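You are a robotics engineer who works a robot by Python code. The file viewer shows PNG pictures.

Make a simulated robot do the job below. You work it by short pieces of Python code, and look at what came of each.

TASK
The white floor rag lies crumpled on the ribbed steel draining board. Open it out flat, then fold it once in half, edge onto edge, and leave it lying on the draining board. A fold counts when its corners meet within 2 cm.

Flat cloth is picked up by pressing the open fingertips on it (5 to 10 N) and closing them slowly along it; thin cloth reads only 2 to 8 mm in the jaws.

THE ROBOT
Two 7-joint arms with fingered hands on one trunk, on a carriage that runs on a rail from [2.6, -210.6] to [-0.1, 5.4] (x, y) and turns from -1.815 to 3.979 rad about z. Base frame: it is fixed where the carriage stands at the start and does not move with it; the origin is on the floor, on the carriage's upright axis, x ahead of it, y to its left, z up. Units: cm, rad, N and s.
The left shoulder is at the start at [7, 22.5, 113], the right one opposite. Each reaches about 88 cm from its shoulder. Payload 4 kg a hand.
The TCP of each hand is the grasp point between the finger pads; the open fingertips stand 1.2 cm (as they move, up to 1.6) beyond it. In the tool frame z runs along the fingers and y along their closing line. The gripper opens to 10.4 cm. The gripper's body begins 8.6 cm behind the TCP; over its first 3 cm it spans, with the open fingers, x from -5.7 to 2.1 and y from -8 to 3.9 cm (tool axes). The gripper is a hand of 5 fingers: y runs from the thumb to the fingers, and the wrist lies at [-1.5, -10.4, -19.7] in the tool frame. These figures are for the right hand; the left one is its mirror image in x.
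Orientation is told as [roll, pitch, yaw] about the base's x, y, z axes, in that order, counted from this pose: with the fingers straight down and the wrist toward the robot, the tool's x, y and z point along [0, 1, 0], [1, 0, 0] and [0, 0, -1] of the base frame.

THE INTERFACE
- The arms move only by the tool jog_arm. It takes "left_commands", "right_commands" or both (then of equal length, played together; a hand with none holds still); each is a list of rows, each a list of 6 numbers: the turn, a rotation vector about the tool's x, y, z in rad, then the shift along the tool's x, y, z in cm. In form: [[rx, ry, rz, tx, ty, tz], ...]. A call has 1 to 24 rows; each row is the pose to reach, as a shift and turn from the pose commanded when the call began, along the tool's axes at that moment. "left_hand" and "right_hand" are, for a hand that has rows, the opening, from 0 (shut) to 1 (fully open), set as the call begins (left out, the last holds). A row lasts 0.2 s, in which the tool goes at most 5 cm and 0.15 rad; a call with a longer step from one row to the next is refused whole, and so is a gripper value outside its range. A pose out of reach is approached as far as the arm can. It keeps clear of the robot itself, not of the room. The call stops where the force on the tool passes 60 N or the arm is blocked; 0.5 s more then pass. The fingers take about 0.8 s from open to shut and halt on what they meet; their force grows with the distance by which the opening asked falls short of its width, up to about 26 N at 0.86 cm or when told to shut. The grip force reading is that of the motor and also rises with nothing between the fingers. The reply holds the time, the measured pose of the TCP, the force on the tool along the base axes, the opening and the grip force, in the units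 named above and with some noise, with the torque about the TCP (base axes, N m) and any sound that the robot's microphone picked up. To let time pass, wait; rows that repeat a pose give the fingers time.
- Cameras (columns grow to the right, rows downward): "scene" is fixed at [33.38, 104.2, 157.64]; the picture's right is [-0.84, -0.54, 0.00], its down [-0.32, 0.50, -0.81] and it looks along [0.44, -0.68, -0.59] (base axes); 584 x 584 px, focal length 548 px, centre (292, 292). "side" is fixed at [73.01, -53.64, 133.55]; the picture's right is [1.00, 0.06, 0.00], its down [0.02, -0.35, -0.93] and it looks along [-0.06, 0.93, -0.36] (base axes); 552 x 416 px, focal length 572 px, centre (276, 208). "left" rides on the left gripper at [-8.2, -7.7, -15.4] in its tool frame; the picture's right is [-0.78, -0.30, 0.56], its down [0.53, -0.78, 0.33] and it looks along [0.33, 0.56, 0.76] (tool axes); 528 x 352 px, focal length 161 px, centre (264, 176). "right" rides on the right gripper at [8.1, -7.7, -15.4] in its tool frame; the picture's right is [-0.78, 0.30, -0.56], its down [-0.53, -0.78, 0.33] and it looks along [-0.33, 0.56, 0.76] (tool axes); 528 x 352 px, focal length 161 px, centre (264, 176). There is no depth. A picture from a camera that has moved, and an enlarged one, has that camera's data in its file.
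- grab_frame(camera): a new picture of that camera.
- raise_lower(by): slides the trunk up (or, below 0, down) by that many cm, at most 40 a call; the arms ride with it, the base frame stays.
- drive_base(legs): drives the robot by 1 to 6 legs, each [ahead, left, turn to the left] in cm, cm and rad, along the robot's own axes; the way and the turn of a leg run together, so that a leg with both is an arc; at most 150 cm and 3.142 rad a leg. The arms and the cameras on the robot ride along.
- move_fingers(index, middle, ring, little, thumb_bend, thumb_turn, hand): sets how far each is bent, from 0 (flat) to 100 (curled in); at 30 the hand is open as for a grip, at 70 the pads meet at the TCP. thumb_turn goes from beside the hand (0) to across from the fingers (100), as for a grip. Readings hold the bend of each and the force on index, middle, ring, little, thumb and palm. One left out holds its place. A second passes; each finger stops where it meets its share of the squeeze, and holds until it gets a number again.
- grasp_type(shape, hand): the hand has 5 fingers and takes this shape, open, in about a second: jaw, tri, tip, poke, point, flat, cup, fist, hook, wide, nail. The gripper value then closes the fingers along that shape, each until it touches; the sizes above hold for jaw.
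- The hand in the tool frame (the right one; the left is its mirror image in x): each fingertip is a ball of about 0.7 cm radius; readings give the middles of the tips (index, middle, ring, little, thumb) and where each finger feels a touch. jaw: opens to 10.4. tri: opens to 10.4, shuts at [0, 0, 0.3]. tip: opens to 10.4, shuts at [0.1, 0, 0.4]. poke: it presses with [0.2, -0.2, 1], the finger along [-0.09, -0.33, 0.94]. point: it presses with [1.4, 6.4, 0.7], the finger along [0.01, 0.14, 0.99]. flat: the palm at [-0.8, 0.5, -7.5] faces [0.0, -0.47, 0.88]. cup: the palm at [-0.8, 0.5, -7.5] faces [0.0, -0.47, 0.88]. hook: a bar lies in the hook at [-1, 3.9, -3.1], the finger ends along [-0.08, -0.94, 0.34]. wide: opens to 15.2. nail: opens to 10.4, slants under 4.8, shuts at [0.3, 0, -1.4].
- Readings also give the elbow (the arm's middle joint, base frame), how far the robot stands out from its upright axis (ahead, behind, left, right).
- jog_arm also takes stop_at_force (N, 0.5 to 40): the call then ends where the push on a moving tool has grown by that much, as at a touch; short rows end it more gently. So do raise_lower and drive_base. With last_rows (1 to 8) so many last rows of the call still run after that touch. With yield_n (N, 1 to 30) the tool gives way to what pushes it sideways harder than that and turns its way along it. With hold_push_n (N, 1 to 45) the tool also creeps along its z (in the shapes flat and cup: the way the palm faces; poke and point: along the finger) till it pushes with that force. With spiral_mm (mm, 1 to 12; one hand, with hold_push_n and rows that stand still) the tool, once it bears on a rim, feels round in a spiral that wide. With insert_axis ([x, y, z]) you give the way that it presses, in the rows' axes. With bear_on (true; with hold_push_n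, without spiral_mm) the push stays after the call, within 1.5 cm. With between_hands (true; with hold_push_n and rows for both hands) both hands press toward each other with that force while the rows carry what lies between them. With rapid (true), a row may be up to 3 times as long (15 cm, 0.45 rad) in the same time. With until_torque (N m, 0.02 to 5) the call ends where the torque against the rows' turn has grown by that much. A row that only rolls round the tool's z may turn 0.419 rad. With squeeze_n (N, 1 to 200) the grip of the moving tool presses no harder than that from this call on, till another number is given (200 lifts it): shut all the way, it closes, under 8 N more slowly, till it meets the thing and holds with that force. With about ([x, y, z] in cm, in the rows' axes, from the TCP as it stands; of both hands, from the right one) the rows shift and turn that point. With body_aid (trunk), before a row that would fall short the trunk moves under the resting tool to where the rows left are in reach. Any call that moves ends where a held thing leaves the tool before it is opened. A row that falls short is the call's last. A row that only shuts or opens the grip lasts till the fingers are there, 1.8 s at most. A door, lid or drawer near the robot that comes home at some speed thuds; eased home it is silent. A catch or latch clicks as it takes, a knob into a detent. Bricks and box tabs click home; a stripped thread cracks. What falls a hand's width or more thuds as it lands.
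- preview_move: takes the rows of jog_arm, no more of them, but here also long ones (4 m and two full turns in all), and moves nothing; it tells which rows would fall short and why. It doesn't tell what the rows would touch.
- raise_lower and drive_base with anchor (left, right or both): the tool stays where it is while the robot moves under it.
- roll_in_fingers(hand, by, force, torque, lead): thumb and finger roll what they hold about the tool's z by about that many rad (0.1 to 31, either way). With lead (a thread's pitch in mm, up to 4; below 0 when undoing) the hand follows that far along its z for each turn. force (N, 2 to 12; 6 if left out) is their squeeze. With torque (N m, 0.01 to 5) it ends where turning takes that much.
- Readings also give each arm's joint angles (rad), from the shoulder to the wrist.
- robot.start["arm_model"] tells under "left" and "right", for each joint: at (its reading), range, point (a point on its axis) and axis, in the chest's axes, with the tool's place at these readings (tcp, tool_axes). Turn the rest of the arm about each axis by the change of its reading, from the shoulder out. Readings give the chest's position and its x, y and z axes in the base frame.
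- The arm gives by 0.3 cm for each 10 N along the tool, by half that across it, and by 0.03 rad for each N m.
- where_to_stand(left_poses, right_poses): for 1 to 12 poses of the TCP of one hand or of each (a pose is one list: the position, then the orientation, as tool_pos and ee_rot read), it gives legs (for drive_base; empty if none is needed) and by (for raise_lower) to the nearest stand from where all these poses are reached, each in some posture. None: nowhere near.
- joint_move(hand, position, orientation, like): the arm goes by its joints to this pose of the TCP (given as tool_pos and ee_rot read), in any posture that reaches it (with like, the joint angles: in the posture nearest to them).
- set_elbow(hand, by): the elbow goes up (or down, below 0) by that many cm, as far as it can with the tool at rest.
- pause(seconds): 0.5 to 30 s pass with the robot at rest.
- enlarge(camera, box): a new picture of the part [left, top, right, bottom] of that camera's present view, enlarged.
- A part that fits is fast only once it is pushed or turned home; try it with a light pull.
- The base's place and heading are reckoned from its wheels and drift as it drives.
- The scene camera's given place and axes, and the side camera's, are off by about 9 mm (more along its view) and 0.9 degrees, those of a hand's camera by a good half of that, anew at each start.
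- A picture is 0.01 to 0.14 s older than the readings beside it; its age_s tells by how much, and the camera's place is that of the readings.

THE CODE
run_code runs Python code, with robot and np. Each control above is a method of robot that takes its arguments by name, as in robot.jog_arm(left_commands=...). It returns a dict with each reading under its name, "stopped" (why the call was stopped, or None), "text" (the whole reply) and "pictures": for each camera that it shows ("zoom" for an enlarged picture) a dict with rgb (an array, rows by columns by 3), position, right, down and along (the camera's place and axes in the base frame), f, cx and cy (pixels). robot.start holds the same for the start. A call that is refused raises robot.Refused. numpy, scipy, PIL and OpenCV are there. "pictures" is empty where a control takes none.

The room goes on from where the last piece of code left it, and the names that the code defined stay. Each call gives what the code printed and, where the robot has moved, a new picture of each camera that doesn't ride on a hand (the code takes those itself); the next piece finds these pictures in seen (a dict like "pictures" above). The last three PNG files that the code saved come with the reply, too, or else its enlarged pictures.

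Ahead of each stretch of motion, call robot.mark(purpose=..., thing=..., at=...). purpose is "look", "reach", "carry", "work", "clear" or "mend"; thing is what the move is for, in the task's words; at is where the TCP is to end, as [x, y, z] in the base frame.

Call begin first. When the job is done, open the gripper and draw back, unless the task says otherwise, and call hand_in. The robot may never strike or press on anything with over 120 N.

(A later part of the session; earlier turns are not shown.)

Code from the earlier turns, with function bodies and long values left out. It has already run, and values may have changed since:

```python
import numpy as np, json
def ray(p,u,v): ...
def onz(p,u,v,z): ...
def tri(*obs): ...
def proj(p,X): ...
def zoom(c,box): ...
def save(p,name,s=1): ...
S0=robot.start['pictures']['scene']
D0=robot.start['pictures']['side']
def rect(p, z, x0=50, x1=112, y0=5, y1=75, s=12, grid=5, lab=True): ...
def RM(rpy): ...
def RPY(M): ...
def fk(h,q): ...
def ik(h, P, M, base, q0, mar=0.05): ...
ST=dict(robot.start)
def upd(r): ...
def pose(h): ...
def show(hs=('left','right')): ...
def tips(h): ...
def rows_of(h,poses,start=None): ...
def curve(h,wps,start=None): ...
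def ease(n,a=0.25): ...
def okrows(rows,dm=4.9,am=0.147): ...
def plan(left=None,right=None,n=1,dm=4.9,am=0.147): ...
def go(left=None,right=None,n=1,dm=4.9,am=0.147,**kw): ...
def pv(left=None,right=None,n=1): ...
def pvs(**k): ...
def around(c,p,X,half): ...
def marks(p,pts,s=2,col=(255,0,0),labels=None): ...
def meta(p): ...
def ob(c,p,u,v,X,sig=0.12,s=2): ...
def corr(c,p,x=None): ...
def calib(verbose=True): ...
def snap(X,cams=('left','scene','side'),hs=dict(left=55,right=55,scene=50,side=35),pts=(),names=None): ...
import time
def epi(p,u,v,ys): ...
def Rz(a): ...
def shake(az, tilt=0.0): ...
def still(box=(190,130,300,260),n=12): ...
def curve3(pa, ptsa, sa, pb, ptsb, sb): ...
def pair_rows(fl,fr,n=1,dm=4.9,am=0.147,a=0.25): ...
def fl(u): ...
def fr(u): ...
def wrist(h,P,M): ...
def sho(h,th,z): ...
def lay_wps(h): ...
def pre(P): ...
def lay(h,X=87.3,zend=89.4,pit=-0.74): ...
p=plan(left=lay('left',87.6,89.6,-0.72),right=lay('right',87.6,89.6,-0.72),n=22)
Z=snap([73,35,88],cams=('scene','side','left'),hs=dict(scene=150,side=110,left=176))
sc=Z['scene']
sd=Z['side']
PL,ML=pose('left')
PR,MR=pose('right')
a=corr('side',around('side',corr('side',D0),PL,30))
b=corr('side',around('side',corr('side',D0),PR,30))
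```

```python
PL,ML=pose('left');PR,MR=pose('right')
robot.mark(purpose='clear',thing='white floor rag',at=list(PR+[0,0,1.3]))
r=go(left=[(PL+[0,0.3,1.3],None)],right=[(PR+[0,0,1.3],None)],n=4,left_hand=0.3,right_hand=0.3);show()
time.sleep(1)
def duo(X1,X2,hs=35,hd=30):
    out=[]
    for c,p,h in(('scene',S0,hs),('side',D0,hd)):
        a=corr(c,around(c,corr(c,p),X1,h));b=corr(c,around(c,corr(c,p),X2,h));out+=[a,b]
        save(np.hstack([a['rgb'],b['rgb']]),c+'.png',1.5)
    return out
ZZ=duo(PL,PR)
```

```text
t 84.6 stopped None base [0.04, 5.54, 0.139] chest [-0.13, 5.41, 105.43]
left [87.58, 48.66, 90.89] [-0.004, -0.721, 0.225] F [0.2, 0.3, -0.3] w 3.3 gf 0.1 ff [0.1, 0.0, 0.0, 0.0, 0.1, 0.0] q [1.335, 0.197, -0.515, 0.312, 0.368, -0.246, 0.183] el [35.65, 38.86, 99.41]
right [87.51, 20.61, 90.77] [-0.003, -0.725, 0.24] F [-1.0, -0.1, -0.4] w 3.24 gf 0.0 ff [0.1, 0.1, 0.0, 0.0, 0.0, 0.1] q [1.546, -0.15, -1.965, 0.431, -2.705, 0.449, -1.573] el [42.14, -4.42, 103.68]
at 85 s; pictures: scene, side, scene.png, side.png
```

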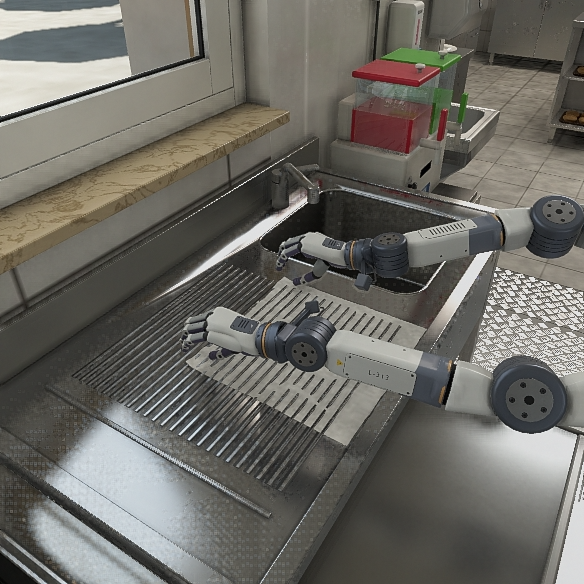

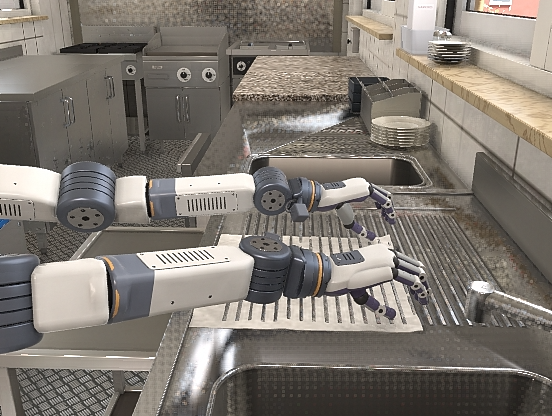

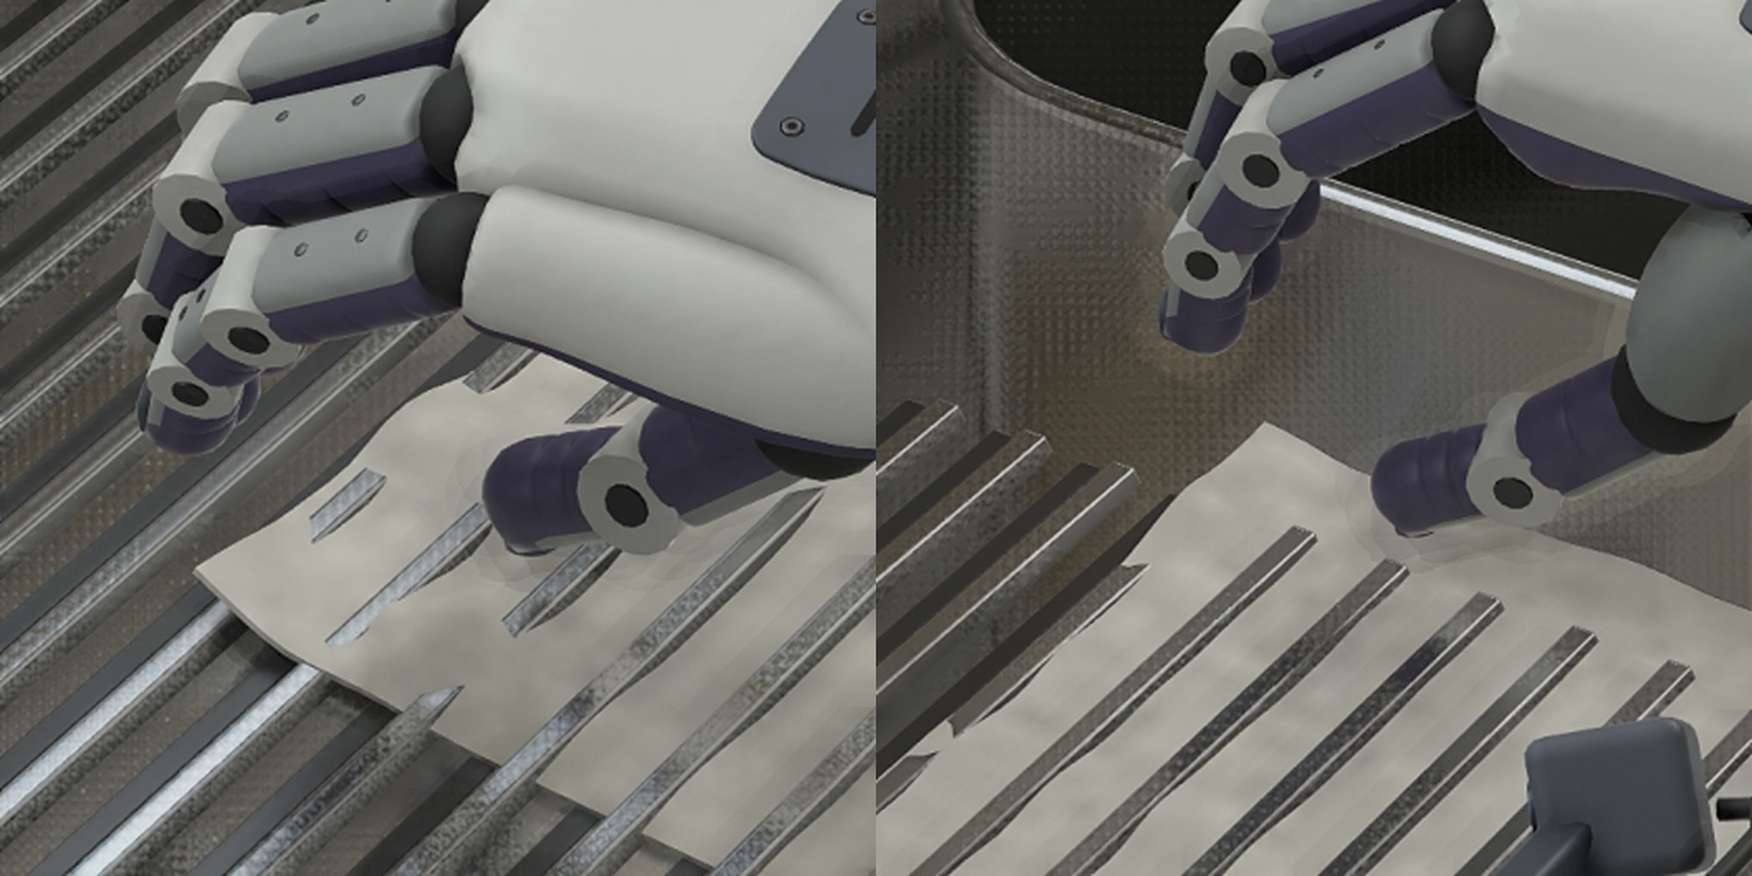

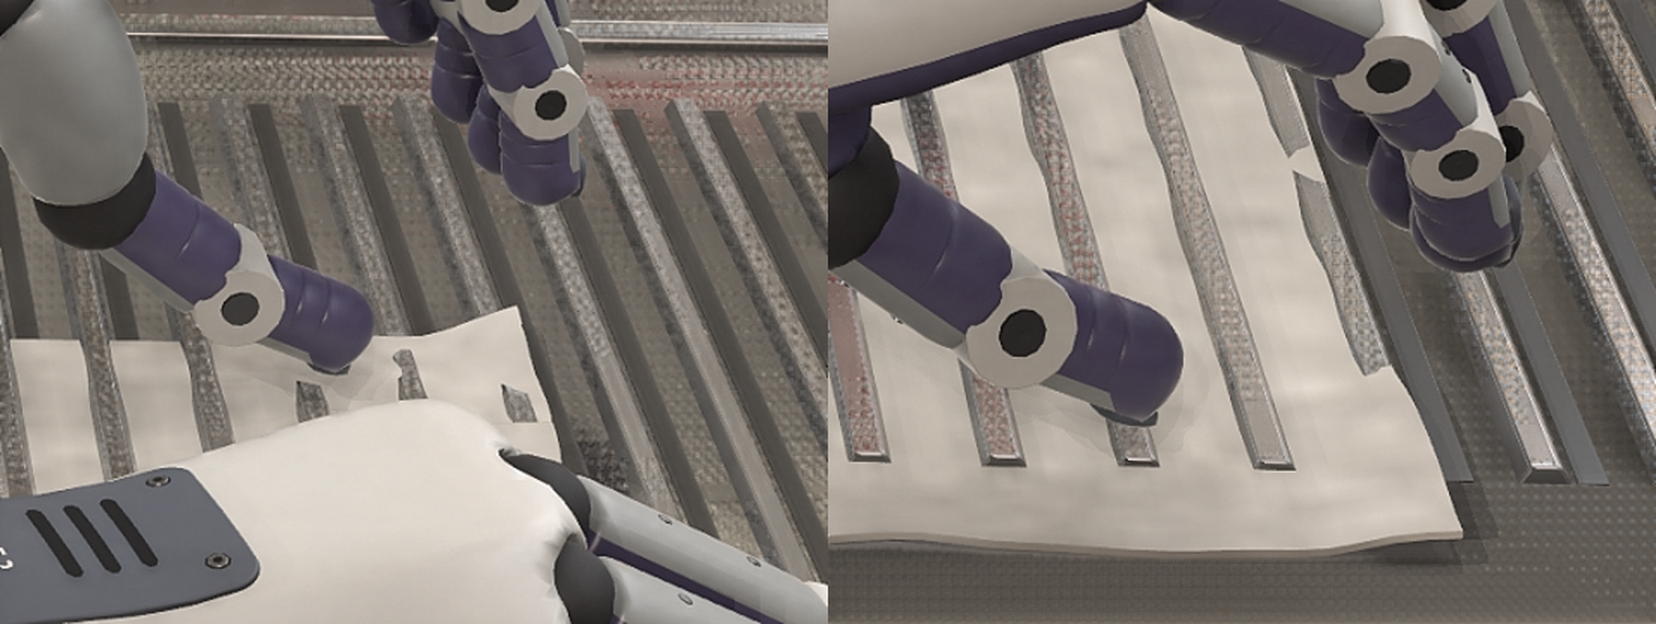

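```python
sA,sB,dA,dB=ZZ
FL,e=tri((sA,194/1.5,571/1.5),(dA,517/1.5,306/1.5));print('FL',FL,e)
FR,e=tri((sB,(1266-876)/1.5,422/1.5),(dB,(1462-828)/1.5,533/1.5));print('FR',FR,e)
ZN=duo([57,52,87.2],[57,18,87.2])
a=corr('scene',zoom('scene',[165,230,445,510]));b=corr('side',zoom('side',[180,190,440,385]))
save(np.hstack([rect(a,87.25,50,96,12,58,s=16),rect(b,87.25,50,96,12,58,s=16)]),'a.png')
```

```text
FL [89.89 51.5  88.19] [0.0, 0.0]
FR [90.27 18.36 87.6 ] [0.05, 0.05]
at 85 s; pictures: scene.png, side.png, a.png
```

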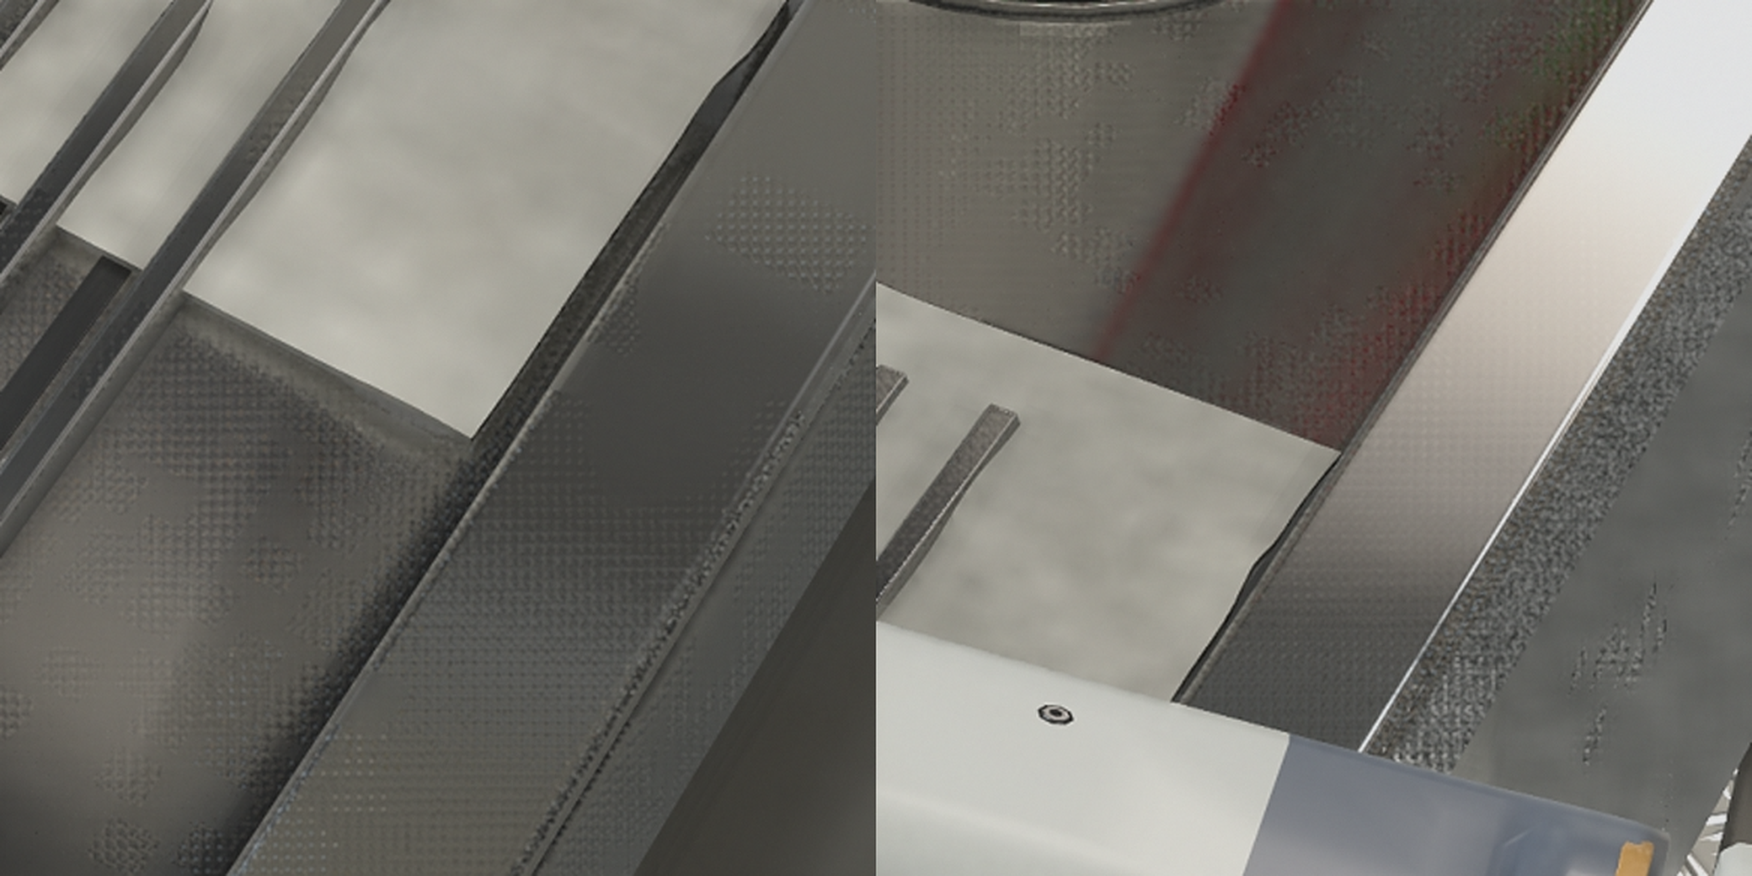

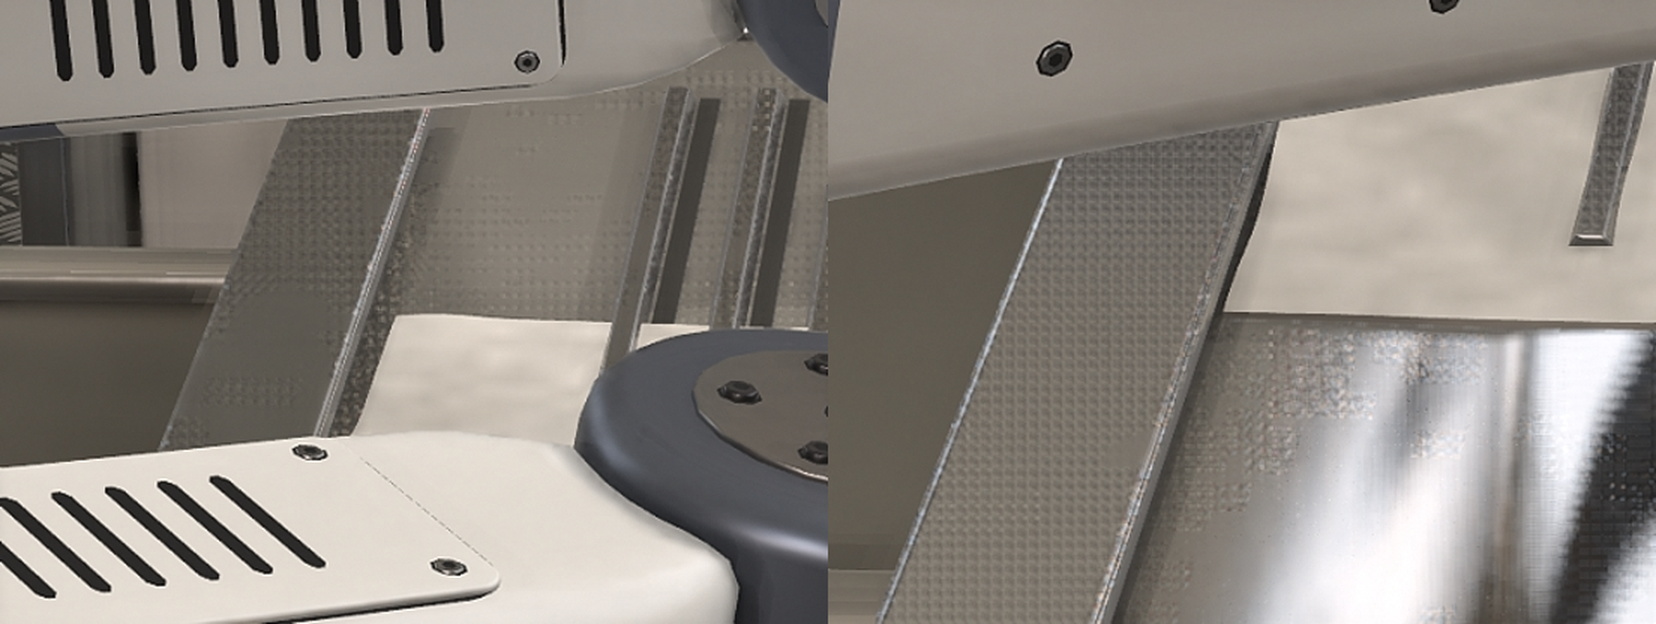

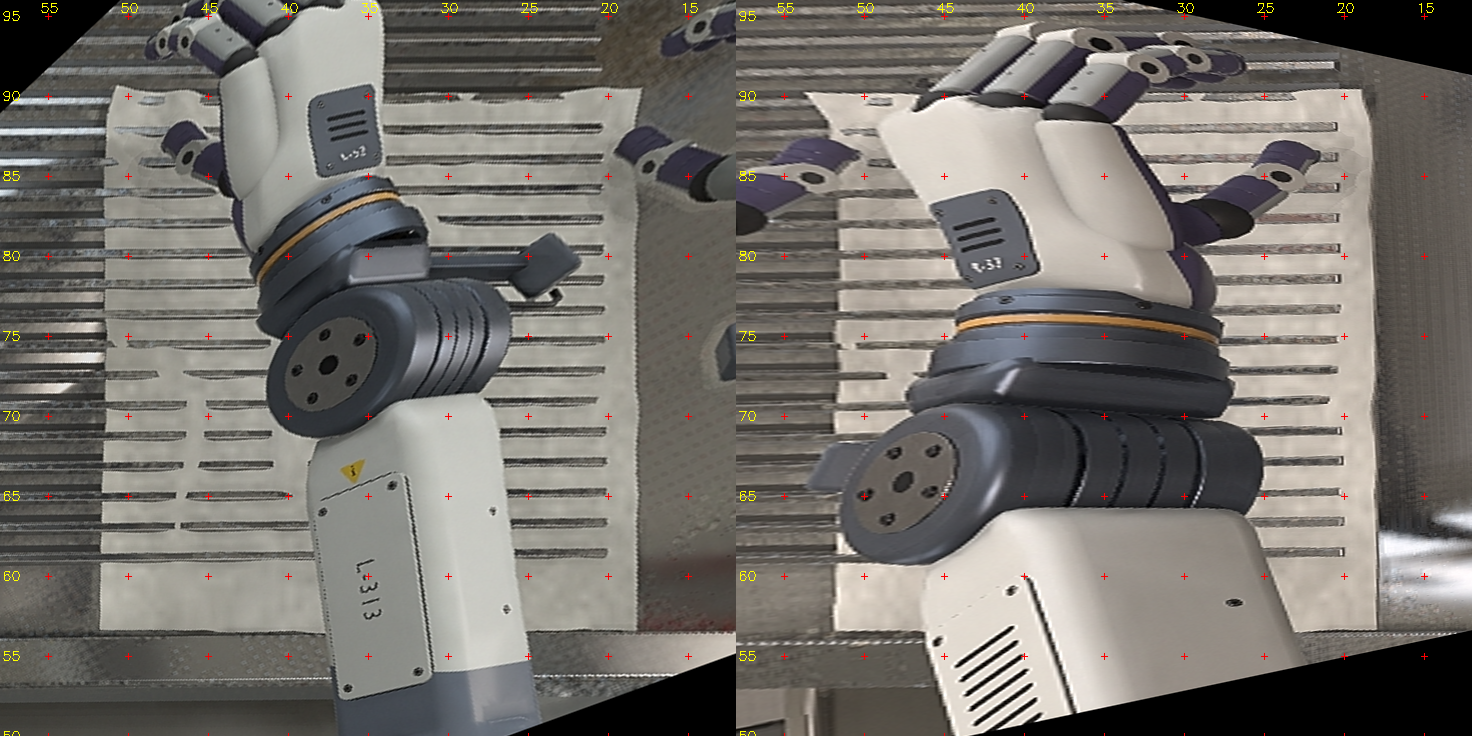

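```python
a,b,c,d=ZN
NL,e=tri((a,471/1.5,438/1.5),(c,396/1.5,316/1.5));print('NL',NL,e)
NR,e=tri((b,(1341-876)/1.5,453/1.5),(d,(1224-828)/1.5,313/1.5));print('NR',NR,e)
print('rim inner edge',[onz(c,u/1.5,v/1.5,87.8) for u,v in((378,262),(325,425))],[onz(d,(u-828)/1.5,v/1.5,87.8) for u,v in((1205,300),(1165,420))],[onz(a,555/1.5,388/1.5,87.8),onz(b,(1345-876)/1.5,455/1.5,87.8)])
robot.mark(purpose='clear',thing='white floor rag',at=[87.5,20.6,95.8])
r=upd(robot.raise_lower(by=5));show()
GL=np.array([59.75,50.15,88.3]);GR=np.array([59.95,19.8,88.3]);OG=[0,-0.02,0]
wl=[([72,49.6,96],[0,-0.33,0.1]),(GL+[0,0,2.2],OG)];wr=[([72,20.1,96],[0,-0.33,0.1]),(GR+[0,0,2.2],OG)]
print(pvs(left=wl,right=wr,n=12))
for X,pit in ((83.5,-0.45),(85,-0.55),(85,-0.6),(86,-0.65)):
    L_=wl+[(GL,OG),([63,50.15,96],[0,-0.1,0.03]),([72,50.15,100],[0,-0.3,0.1]),([80,50.15,96],[0,-0.5,0.15]),([X,50.15,89.6],[0,pit,0.2])]
    R_=wr+[(GR,OG),([63,19.8,96],[0,-0.1,0.03]),([72,19.8,100],[0,-0.3,0.1]),([80,19.8,96],[0,-0.5,0.15]),([X,19.8,89.6],[0,pit,0.2])]
    r=robot.preview_move(left_commands=rows_of('left',[(P,RM(o)) for P,o in L_]),right_commands=rows_of('right',[(P,RM(o)) for P,o in R_]));print(X,pit,r['text'].split('left fingertips')[0])
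```

```text
NL [56.64 51.82 87.26] [0.03, 0.03]
NR [56.63 18.12 87.15] [0.01, 0.01]
rim inner edge [array([56.08, 53.19, 87.8 ]), array([56.22, 45.5 , 87.8 ])] [array([56.55, 17.42, 87.8 ]), array([56.59, 14.49, 87.8 ])] [array([55.97, 50.98, 87.8 ]), array([56.34, 18.93, 87.8 ])]
t 85.9 stopped None base [0.04, 5.54, 0.139] chest [0.02, 5.31, 110.73]
left [87.63, 48.71, 95.7] [-0.004, -0.721, 0.225] F [0.5, -0.1, 0.9] w 3.31 gf 0.0 ff [0.1, 0.0, 0.0, 0.0, 0.1, 0.0] q [1.342, 0.19, -0.52, 0.284, 0.386, -0.227, 0.168] el [35.88, 38.87, 104.85]
right [87.64, 20.66, 95.57] [-0.003, -0.725, 0.24] F [0.4, 0.5, -0.2] w 3.25 gf 0.0 ff [0.1, 0.0, 0.0, 0.0, 0.0, 0.1] q [1.522, -0.147, -1.885, 0.422, -2.763, 0.45, -1.604] el [41.99, -4.65, 108.53]
(12, 'every row is in reach')
83.5 -0.45 every row is in reach

85 -0.55 every row is in reach

85 -0.6 every row is in reach

86 -0.65 every row is in reach
at 86 s; pictures: scene, side
```

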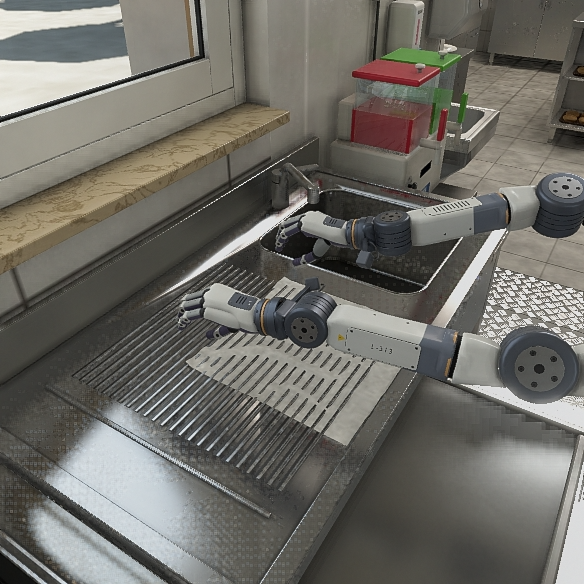

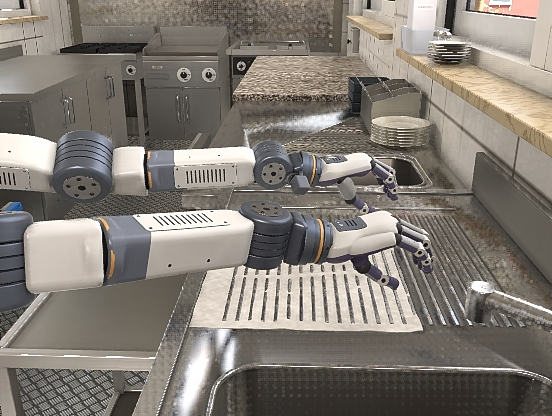

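```python
GL=np.array([59.6,50.15,88.3]);GR=np.array([59.9,19.8,88.3])
wl=[([72,49.6,95.7],[0,-0.33,0.1]),(GL+[0,0,2.2],OG)];wr=[([72,20.1,95.7],[0,-0.33,0.1]),(GR+[0,0,2.2],OG)]
robot.mark(purpose='reach',thing='white floor rag',at=list(GR))
r=go(left=wl,right=wr,n=12,left_hand=0.28,right_hand=0.28);show()
TL,TR=tips('left'),tips('right');print(TL,TR,ST['left_fingertips'])
def duo(X1,X2,hs=35,hd=30,pts=()):
    out=[]
    for c,p,h in(('scene',S0,hs),('side',D0,hd)):
        a=corr(c,around(c,corr(c,p),X1,h));b=corr(c,around(c,corr(c,p),X2,h));out+=[a,b]
        save(np.hstack([marks(a,pts,s=1.5),marks(b,pts,s=1.5)]),c+'.png')
    return out
ZZ=duo(GL+[0,0,1],GR+[0,0,1],pts=np.vstack([TL,TR]))
flatS=corr('scene',zoom('scene',[165,230,445,510]));flatD=corr('side',zoom('side',[180,190,440,385]))
save(np.hstack([rect(flatS,87.25,50,96,12,58,s=16),rect(flatD,87.25,50,96,12,58,s=16)]),'a.png')
```

```text
t 88.8 stopped None base [0.04, 5.54, 0.139] chest [-0.03, 5.29, 110.77]
left [59.47, 50.32, 90.57] [-0.001, -0.023, 0.001] F [0.5, -0.3, 0.2] w 3.05 gf 0.1 ff [0.1, 0.0, 0.1, 0.0, 0.1, 0.0] q [0.85, 0.778, -0.414, 1.522, 0.88, -1.407, 0.136] el [20.12, 54.2, 95.81]
right [59.81, 19.86, 91.0] [0.0, -0.018, 0.004] F [1.1, 0.7, 0.4] w 3.07 gf 0.1 ff [0.0, 0.0, 0.0, 0.1, 0.1, 0.1] q [1.653, 0.122, -1.689, 1.466, -2.145, 1.429, -1.587] el [44.0, -13.11, 113.15]
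[[61.53 49.65 90.25]
 [61.77 51.37 90.19]
 [61.78 53.   90.57]
 [61.87 54.63 91.82]
 [57.26 50.39 90.19]] [[61.95 20.51 90.59]
 [62.   18.83 90.6 ]
 [62.16 17.05 90.88]
 [62.18 15.61 92.24]
 [57.65 19.89 90.73]] [[-0.67, 2.05, 0.37], [1.05, 2.29, 0.43], [2.68, 2.31, 0.05], [4.31, 2.43, -1.2], [0.07, -2.22, 0.33]]
at 89 s; pictures: scene, side, scene.png, side.png, a.png
```

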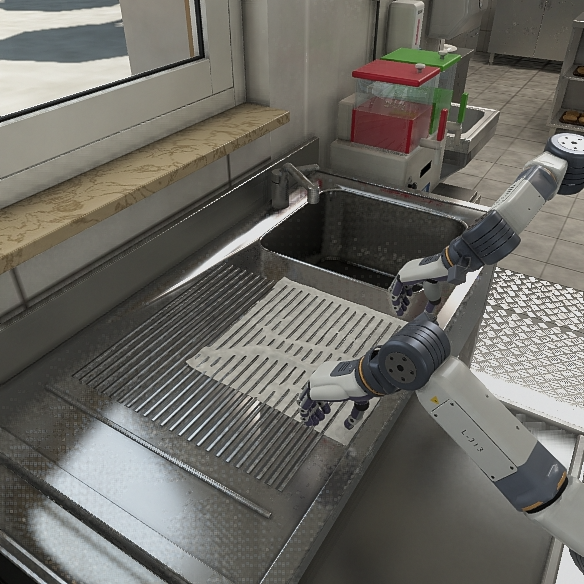

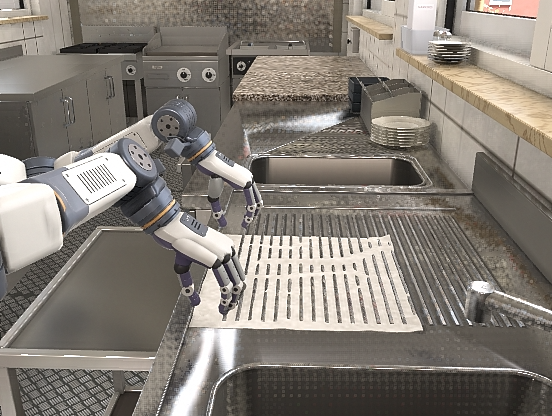

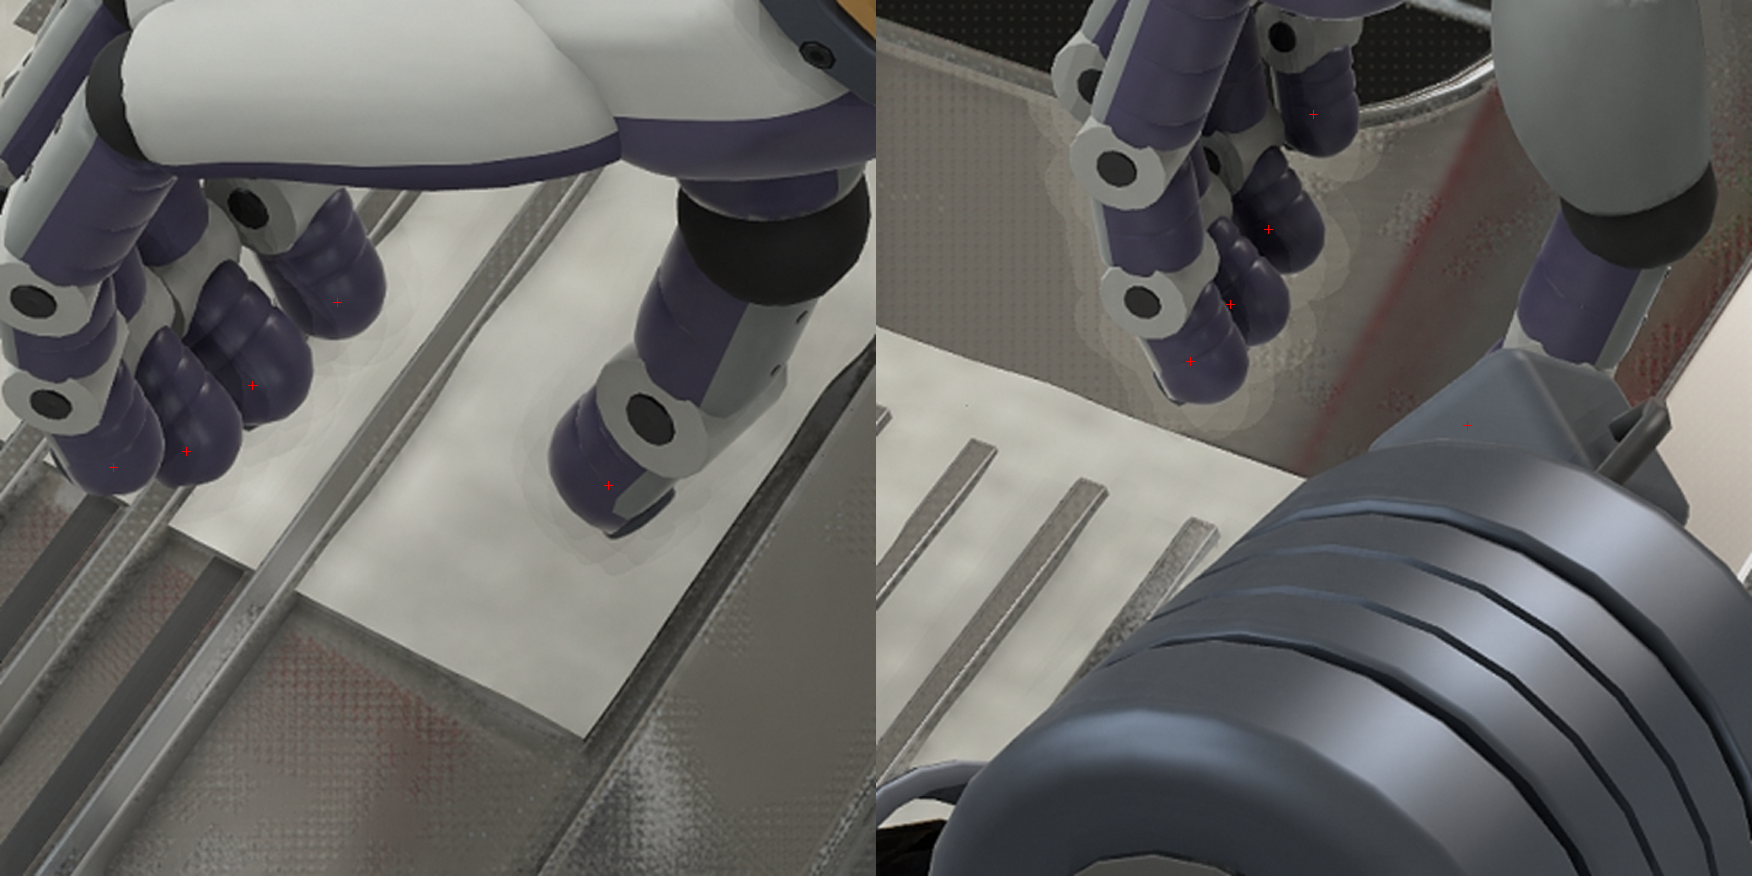

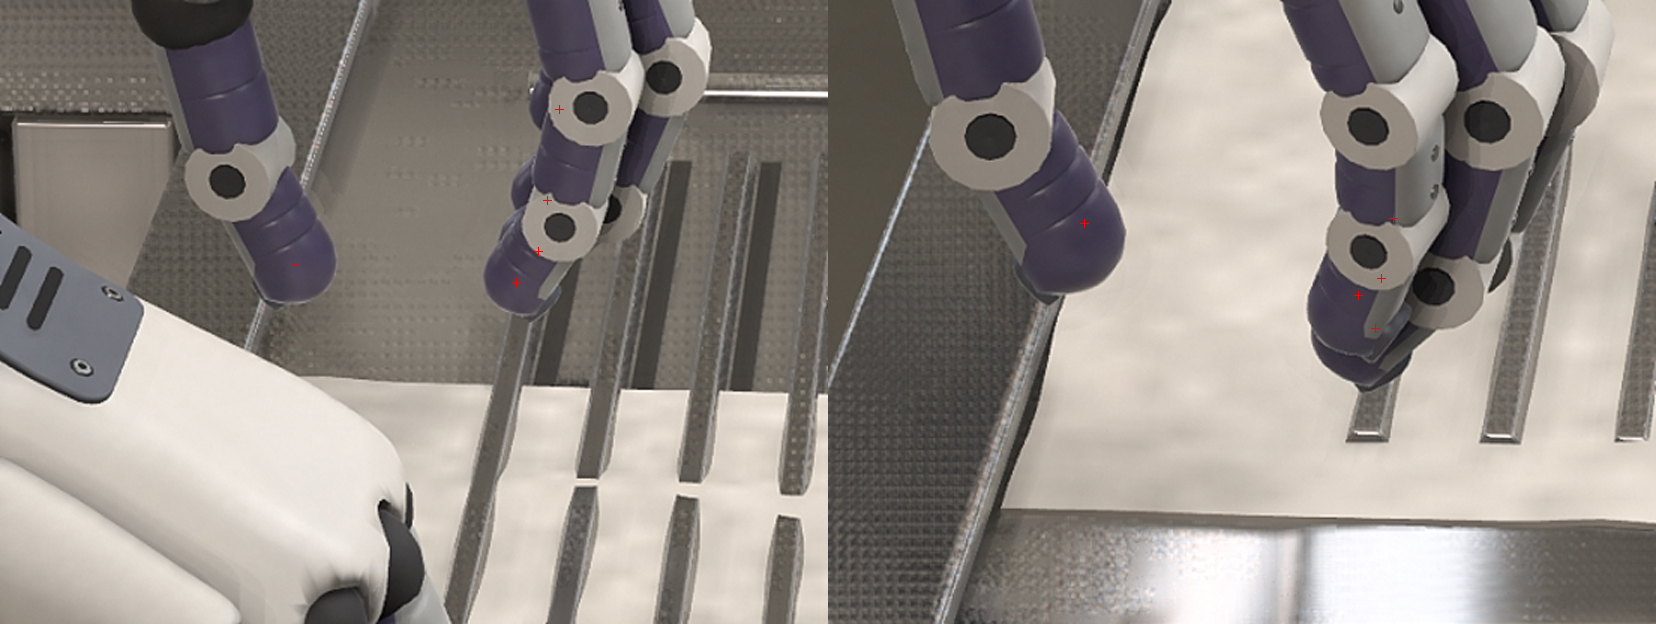

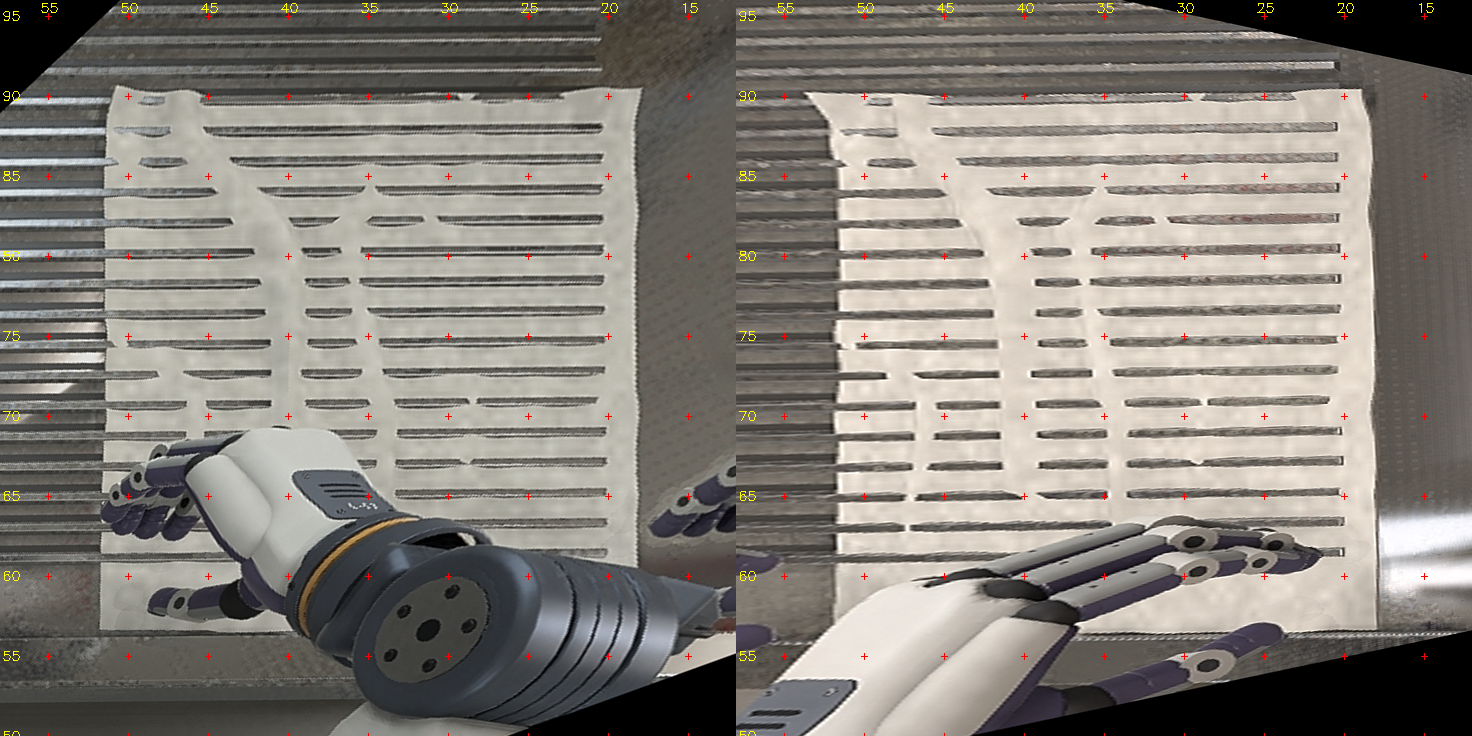

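```python
GL=np.array([59.6,50.15,88.75]);GR=np.array([60.0,19.8,88.9])
robot.mark(purpose='reach',thing='white floor rag',at=[60.0,19.8,88.3])
r=go(left=[(GL,OG)],right=[(GR,OG)],n=3);show()
r=upd(robot.jog_arm(left_commands=[[0]*6]*4,right_commands=[[0]*6]*4,hold_push_n=7));show()
print(ST.get('left_touch'),ST.get('right_touch'));print(tips('left'),tips('right'))
def hands(half=45):
    ims=[];out=[]
    for h in('left','right'):
        p=corr(h,robot.grab_frame(camera=h)['pictures'][h]);z=corr(h,around(h,p,pose(h)[0],half));out.append(z);ims.append(marks(z,[],s=1.6))
    save(np.hstack(ims),'hands.png');return out
HH=hands();ZZ=duo(GL,GR)
```

```text
t 89.9 stopped None base [0.04, 5.54, 0.139] chest [-0.02, 5.31, 110.77]
left [59.87, 50.16, 88.78] [0.001, -0.013, -0.01] F [-1.1, 0.2, 0.3] w 3.05 gf 0.1 ff [0.0, 0.0, 0.0, 0.1, 0.1, 0.1] q [0.827, 0.768, -0.424, 1.504, 0.873, -1.379, 0.12] el [20.15, 54.2, 95.07]
right [59.9, 19.81, 88.93] [0.002, -0.018, -0.006] F [0.1, -0.7, 0.0] w 3.07 gf 0.0 ff [0.1, 0.0, 0.0, 0.0, 0.0, 0.0] q [1.625, 0.117, -1.712, 1.456, -2.173, 1.408, -1.566] el [44.11, -13.36, 112.06]
t 91.3 stopped None base [0.04, 5.54, 0.139] chest [-0.18, 5.29, 110.86]
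left [59.58, 50.12, 88.27] [0.002, -0.015, -0.009] F [0.3, 0.2, 7.4] w 3.03 gf 0.0 ff [0.0, 0.1, 0.0, 0.1, 0.1, 0.0] q [0.815, 0.766, -0.424, 1.499, 0.867, -1.363, 0.117] el [19.92, 54.3, 95.22]
right [59.76, 19.77, 88.22] [0.005, -0.019, -0.003] F [-0.5, 1.1, 8.5] w 2.86 gf 0.0 ff [0.0, 0.0, 0.0, 0.0, 2.6, 0.0] q [1.613, 0.115, -1.719, 1.45, -2.182, 1.398, -1.56] el [44.22, -13.1, 111.99]
[None, None, None, None, [-0.22, -0.92, 1.18]] [None, None, None, None, [0.43, -2.45, 1.17]]
[[61.63 49.43 87.93]
 [61.89 51.15 87.88]
 [61.91 52.78 88.26]
 [62.03 54.41 89.51]
 [57.37 50.21 87.91]] [[61.9  20.41 87.81]
 [61.94 18.73 87.82]
 [62.09 16.94 88.09]
 [62.09 15.5  89.44]
 [57.64 19.71 87.84]]
at 91 s; pictures: scene, side, hands.png, scene.png, side.png
```

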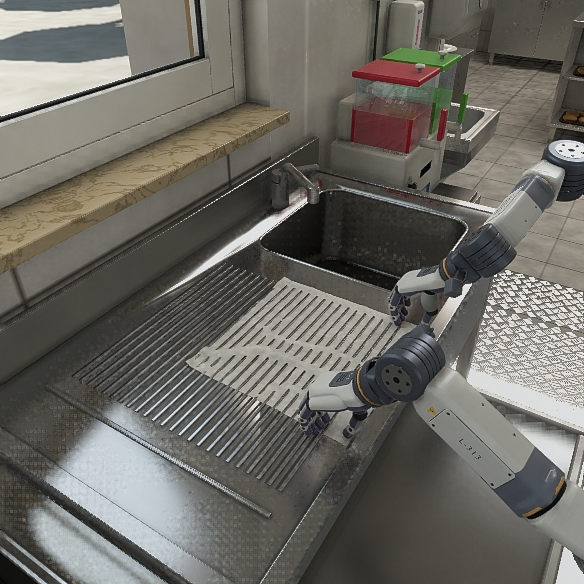

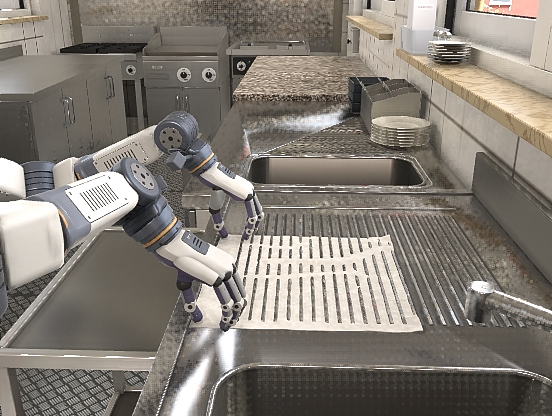

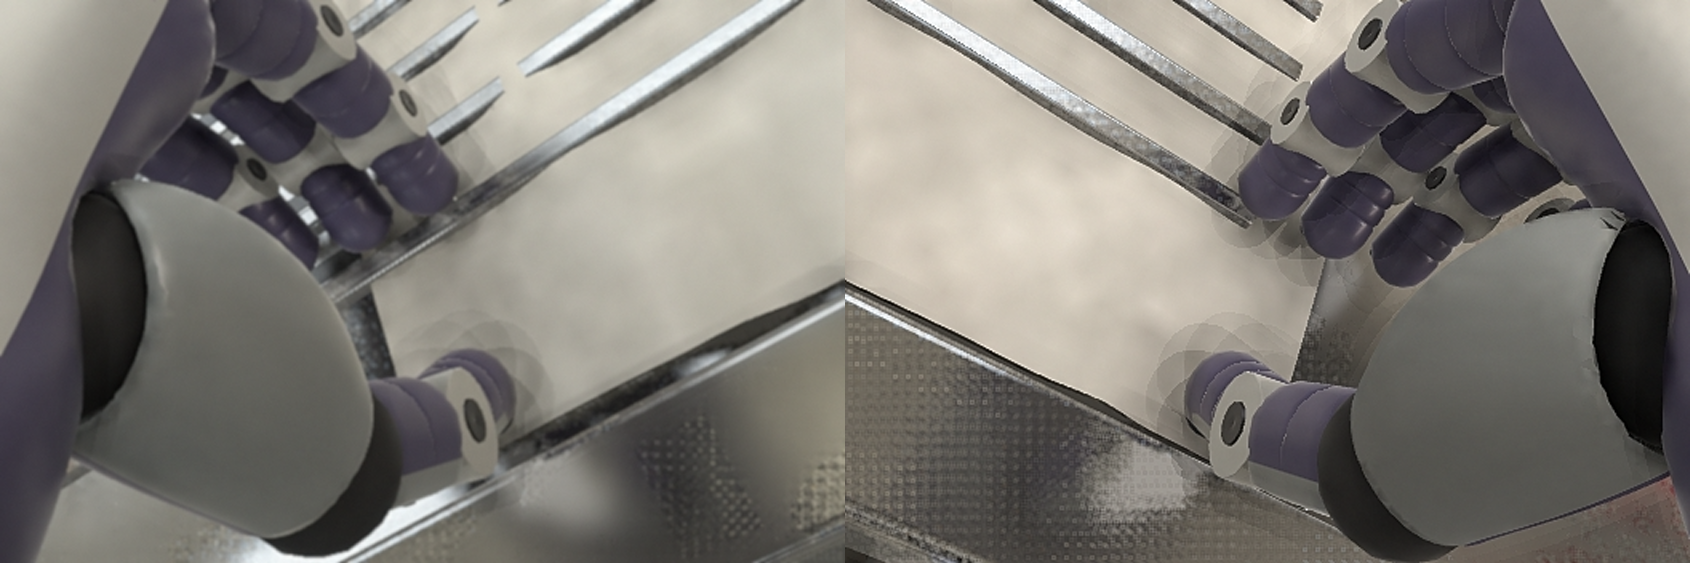

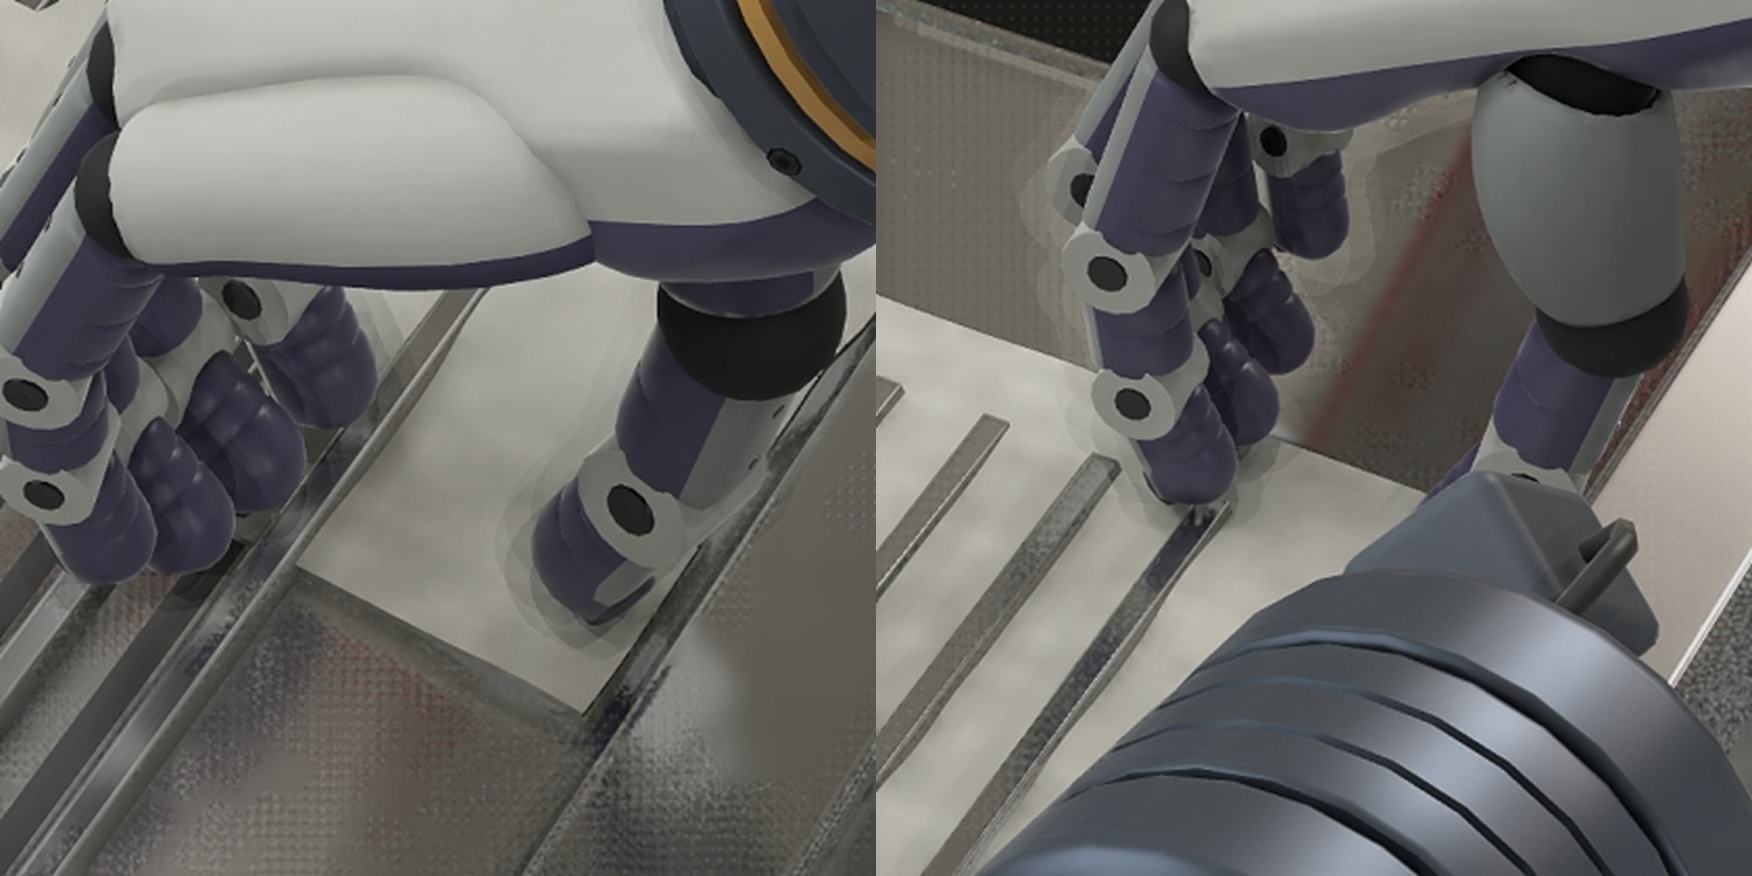

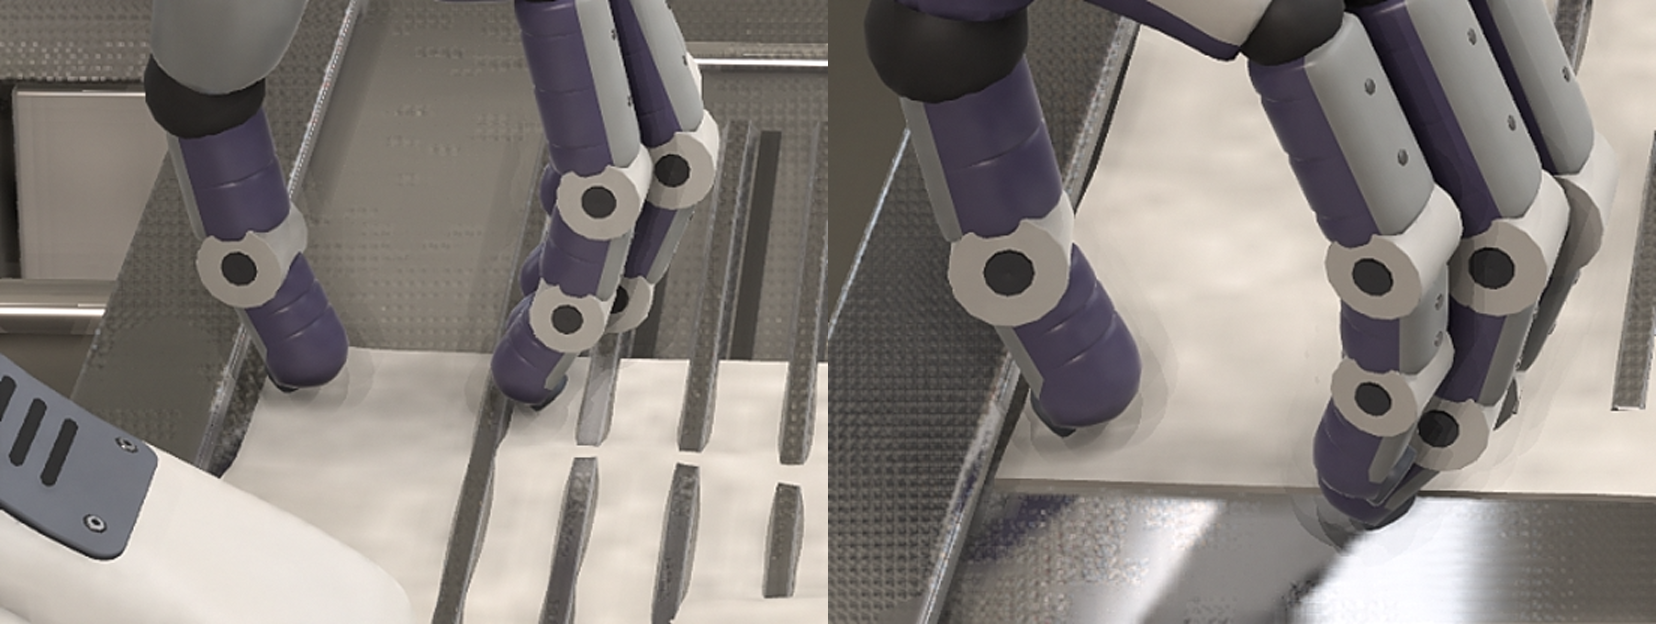

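```python
robot.mark(purpose='reach',thing='white floor rag',at=[59.8,19.8,88.2])
r=upd(robot.jog_arm(left_commands=[[0]*6]*4,right_commands=[[0]*6]*4,hold_push_n=7,left_hand=0,right_hand=0,squeeze_n=7));show()
print(ST['left_fingertips'],ST['right_fingertips'])
HH=hands();ZZ=duo(GL,GR)
```

```text
t 92.6 stopped None base [0.04, 5.54, 0.139] chest [-0.19, 5.3, 110.85]
left [59.61, 50.12, 88.25] [0.002, -0.017, -0.009] F [0.6, 0.1, 6.1] w 0.99 gf 0.1 ff [0.0, 0.1, 0.0, 0.0, 0.0, 0.0] q [0.815, 0.766, -0.424, 1.501, 0.867, -1.361, 0.117] el [19.92, 54.3, 95.22]
right [59.83, 19.9, 88.35] [0.005, -0.019, -0.003] F [-1.0, 0.3, 9.8] w 0.02 gf 0.1 ff [0.0, 0.1, 0.0, 0.0, 1.5, 0.0] q [1.614, 0.115, -1.719, 1.452, -2.18, 1.398, -1.56] el [44.09, -13.15, 112.12]
[[-0.59, 0.75, 0.42], [1.13, 0.5, 0.38], [2.62, 0.78, 0.02], [4.24, 0.27, -1.17], [-0.06, -1.66, 0.15]] [[0.6, 0.57, 0.5], [-1.09, 0.65, 0.37], [-2.8, 0.1, 0.09], [-4.32, 0.23, -1.13], [0.03, -0.83, 0.43]]
at 94 s; pictures: scene, side, hands.png, scene.png, side.png
```

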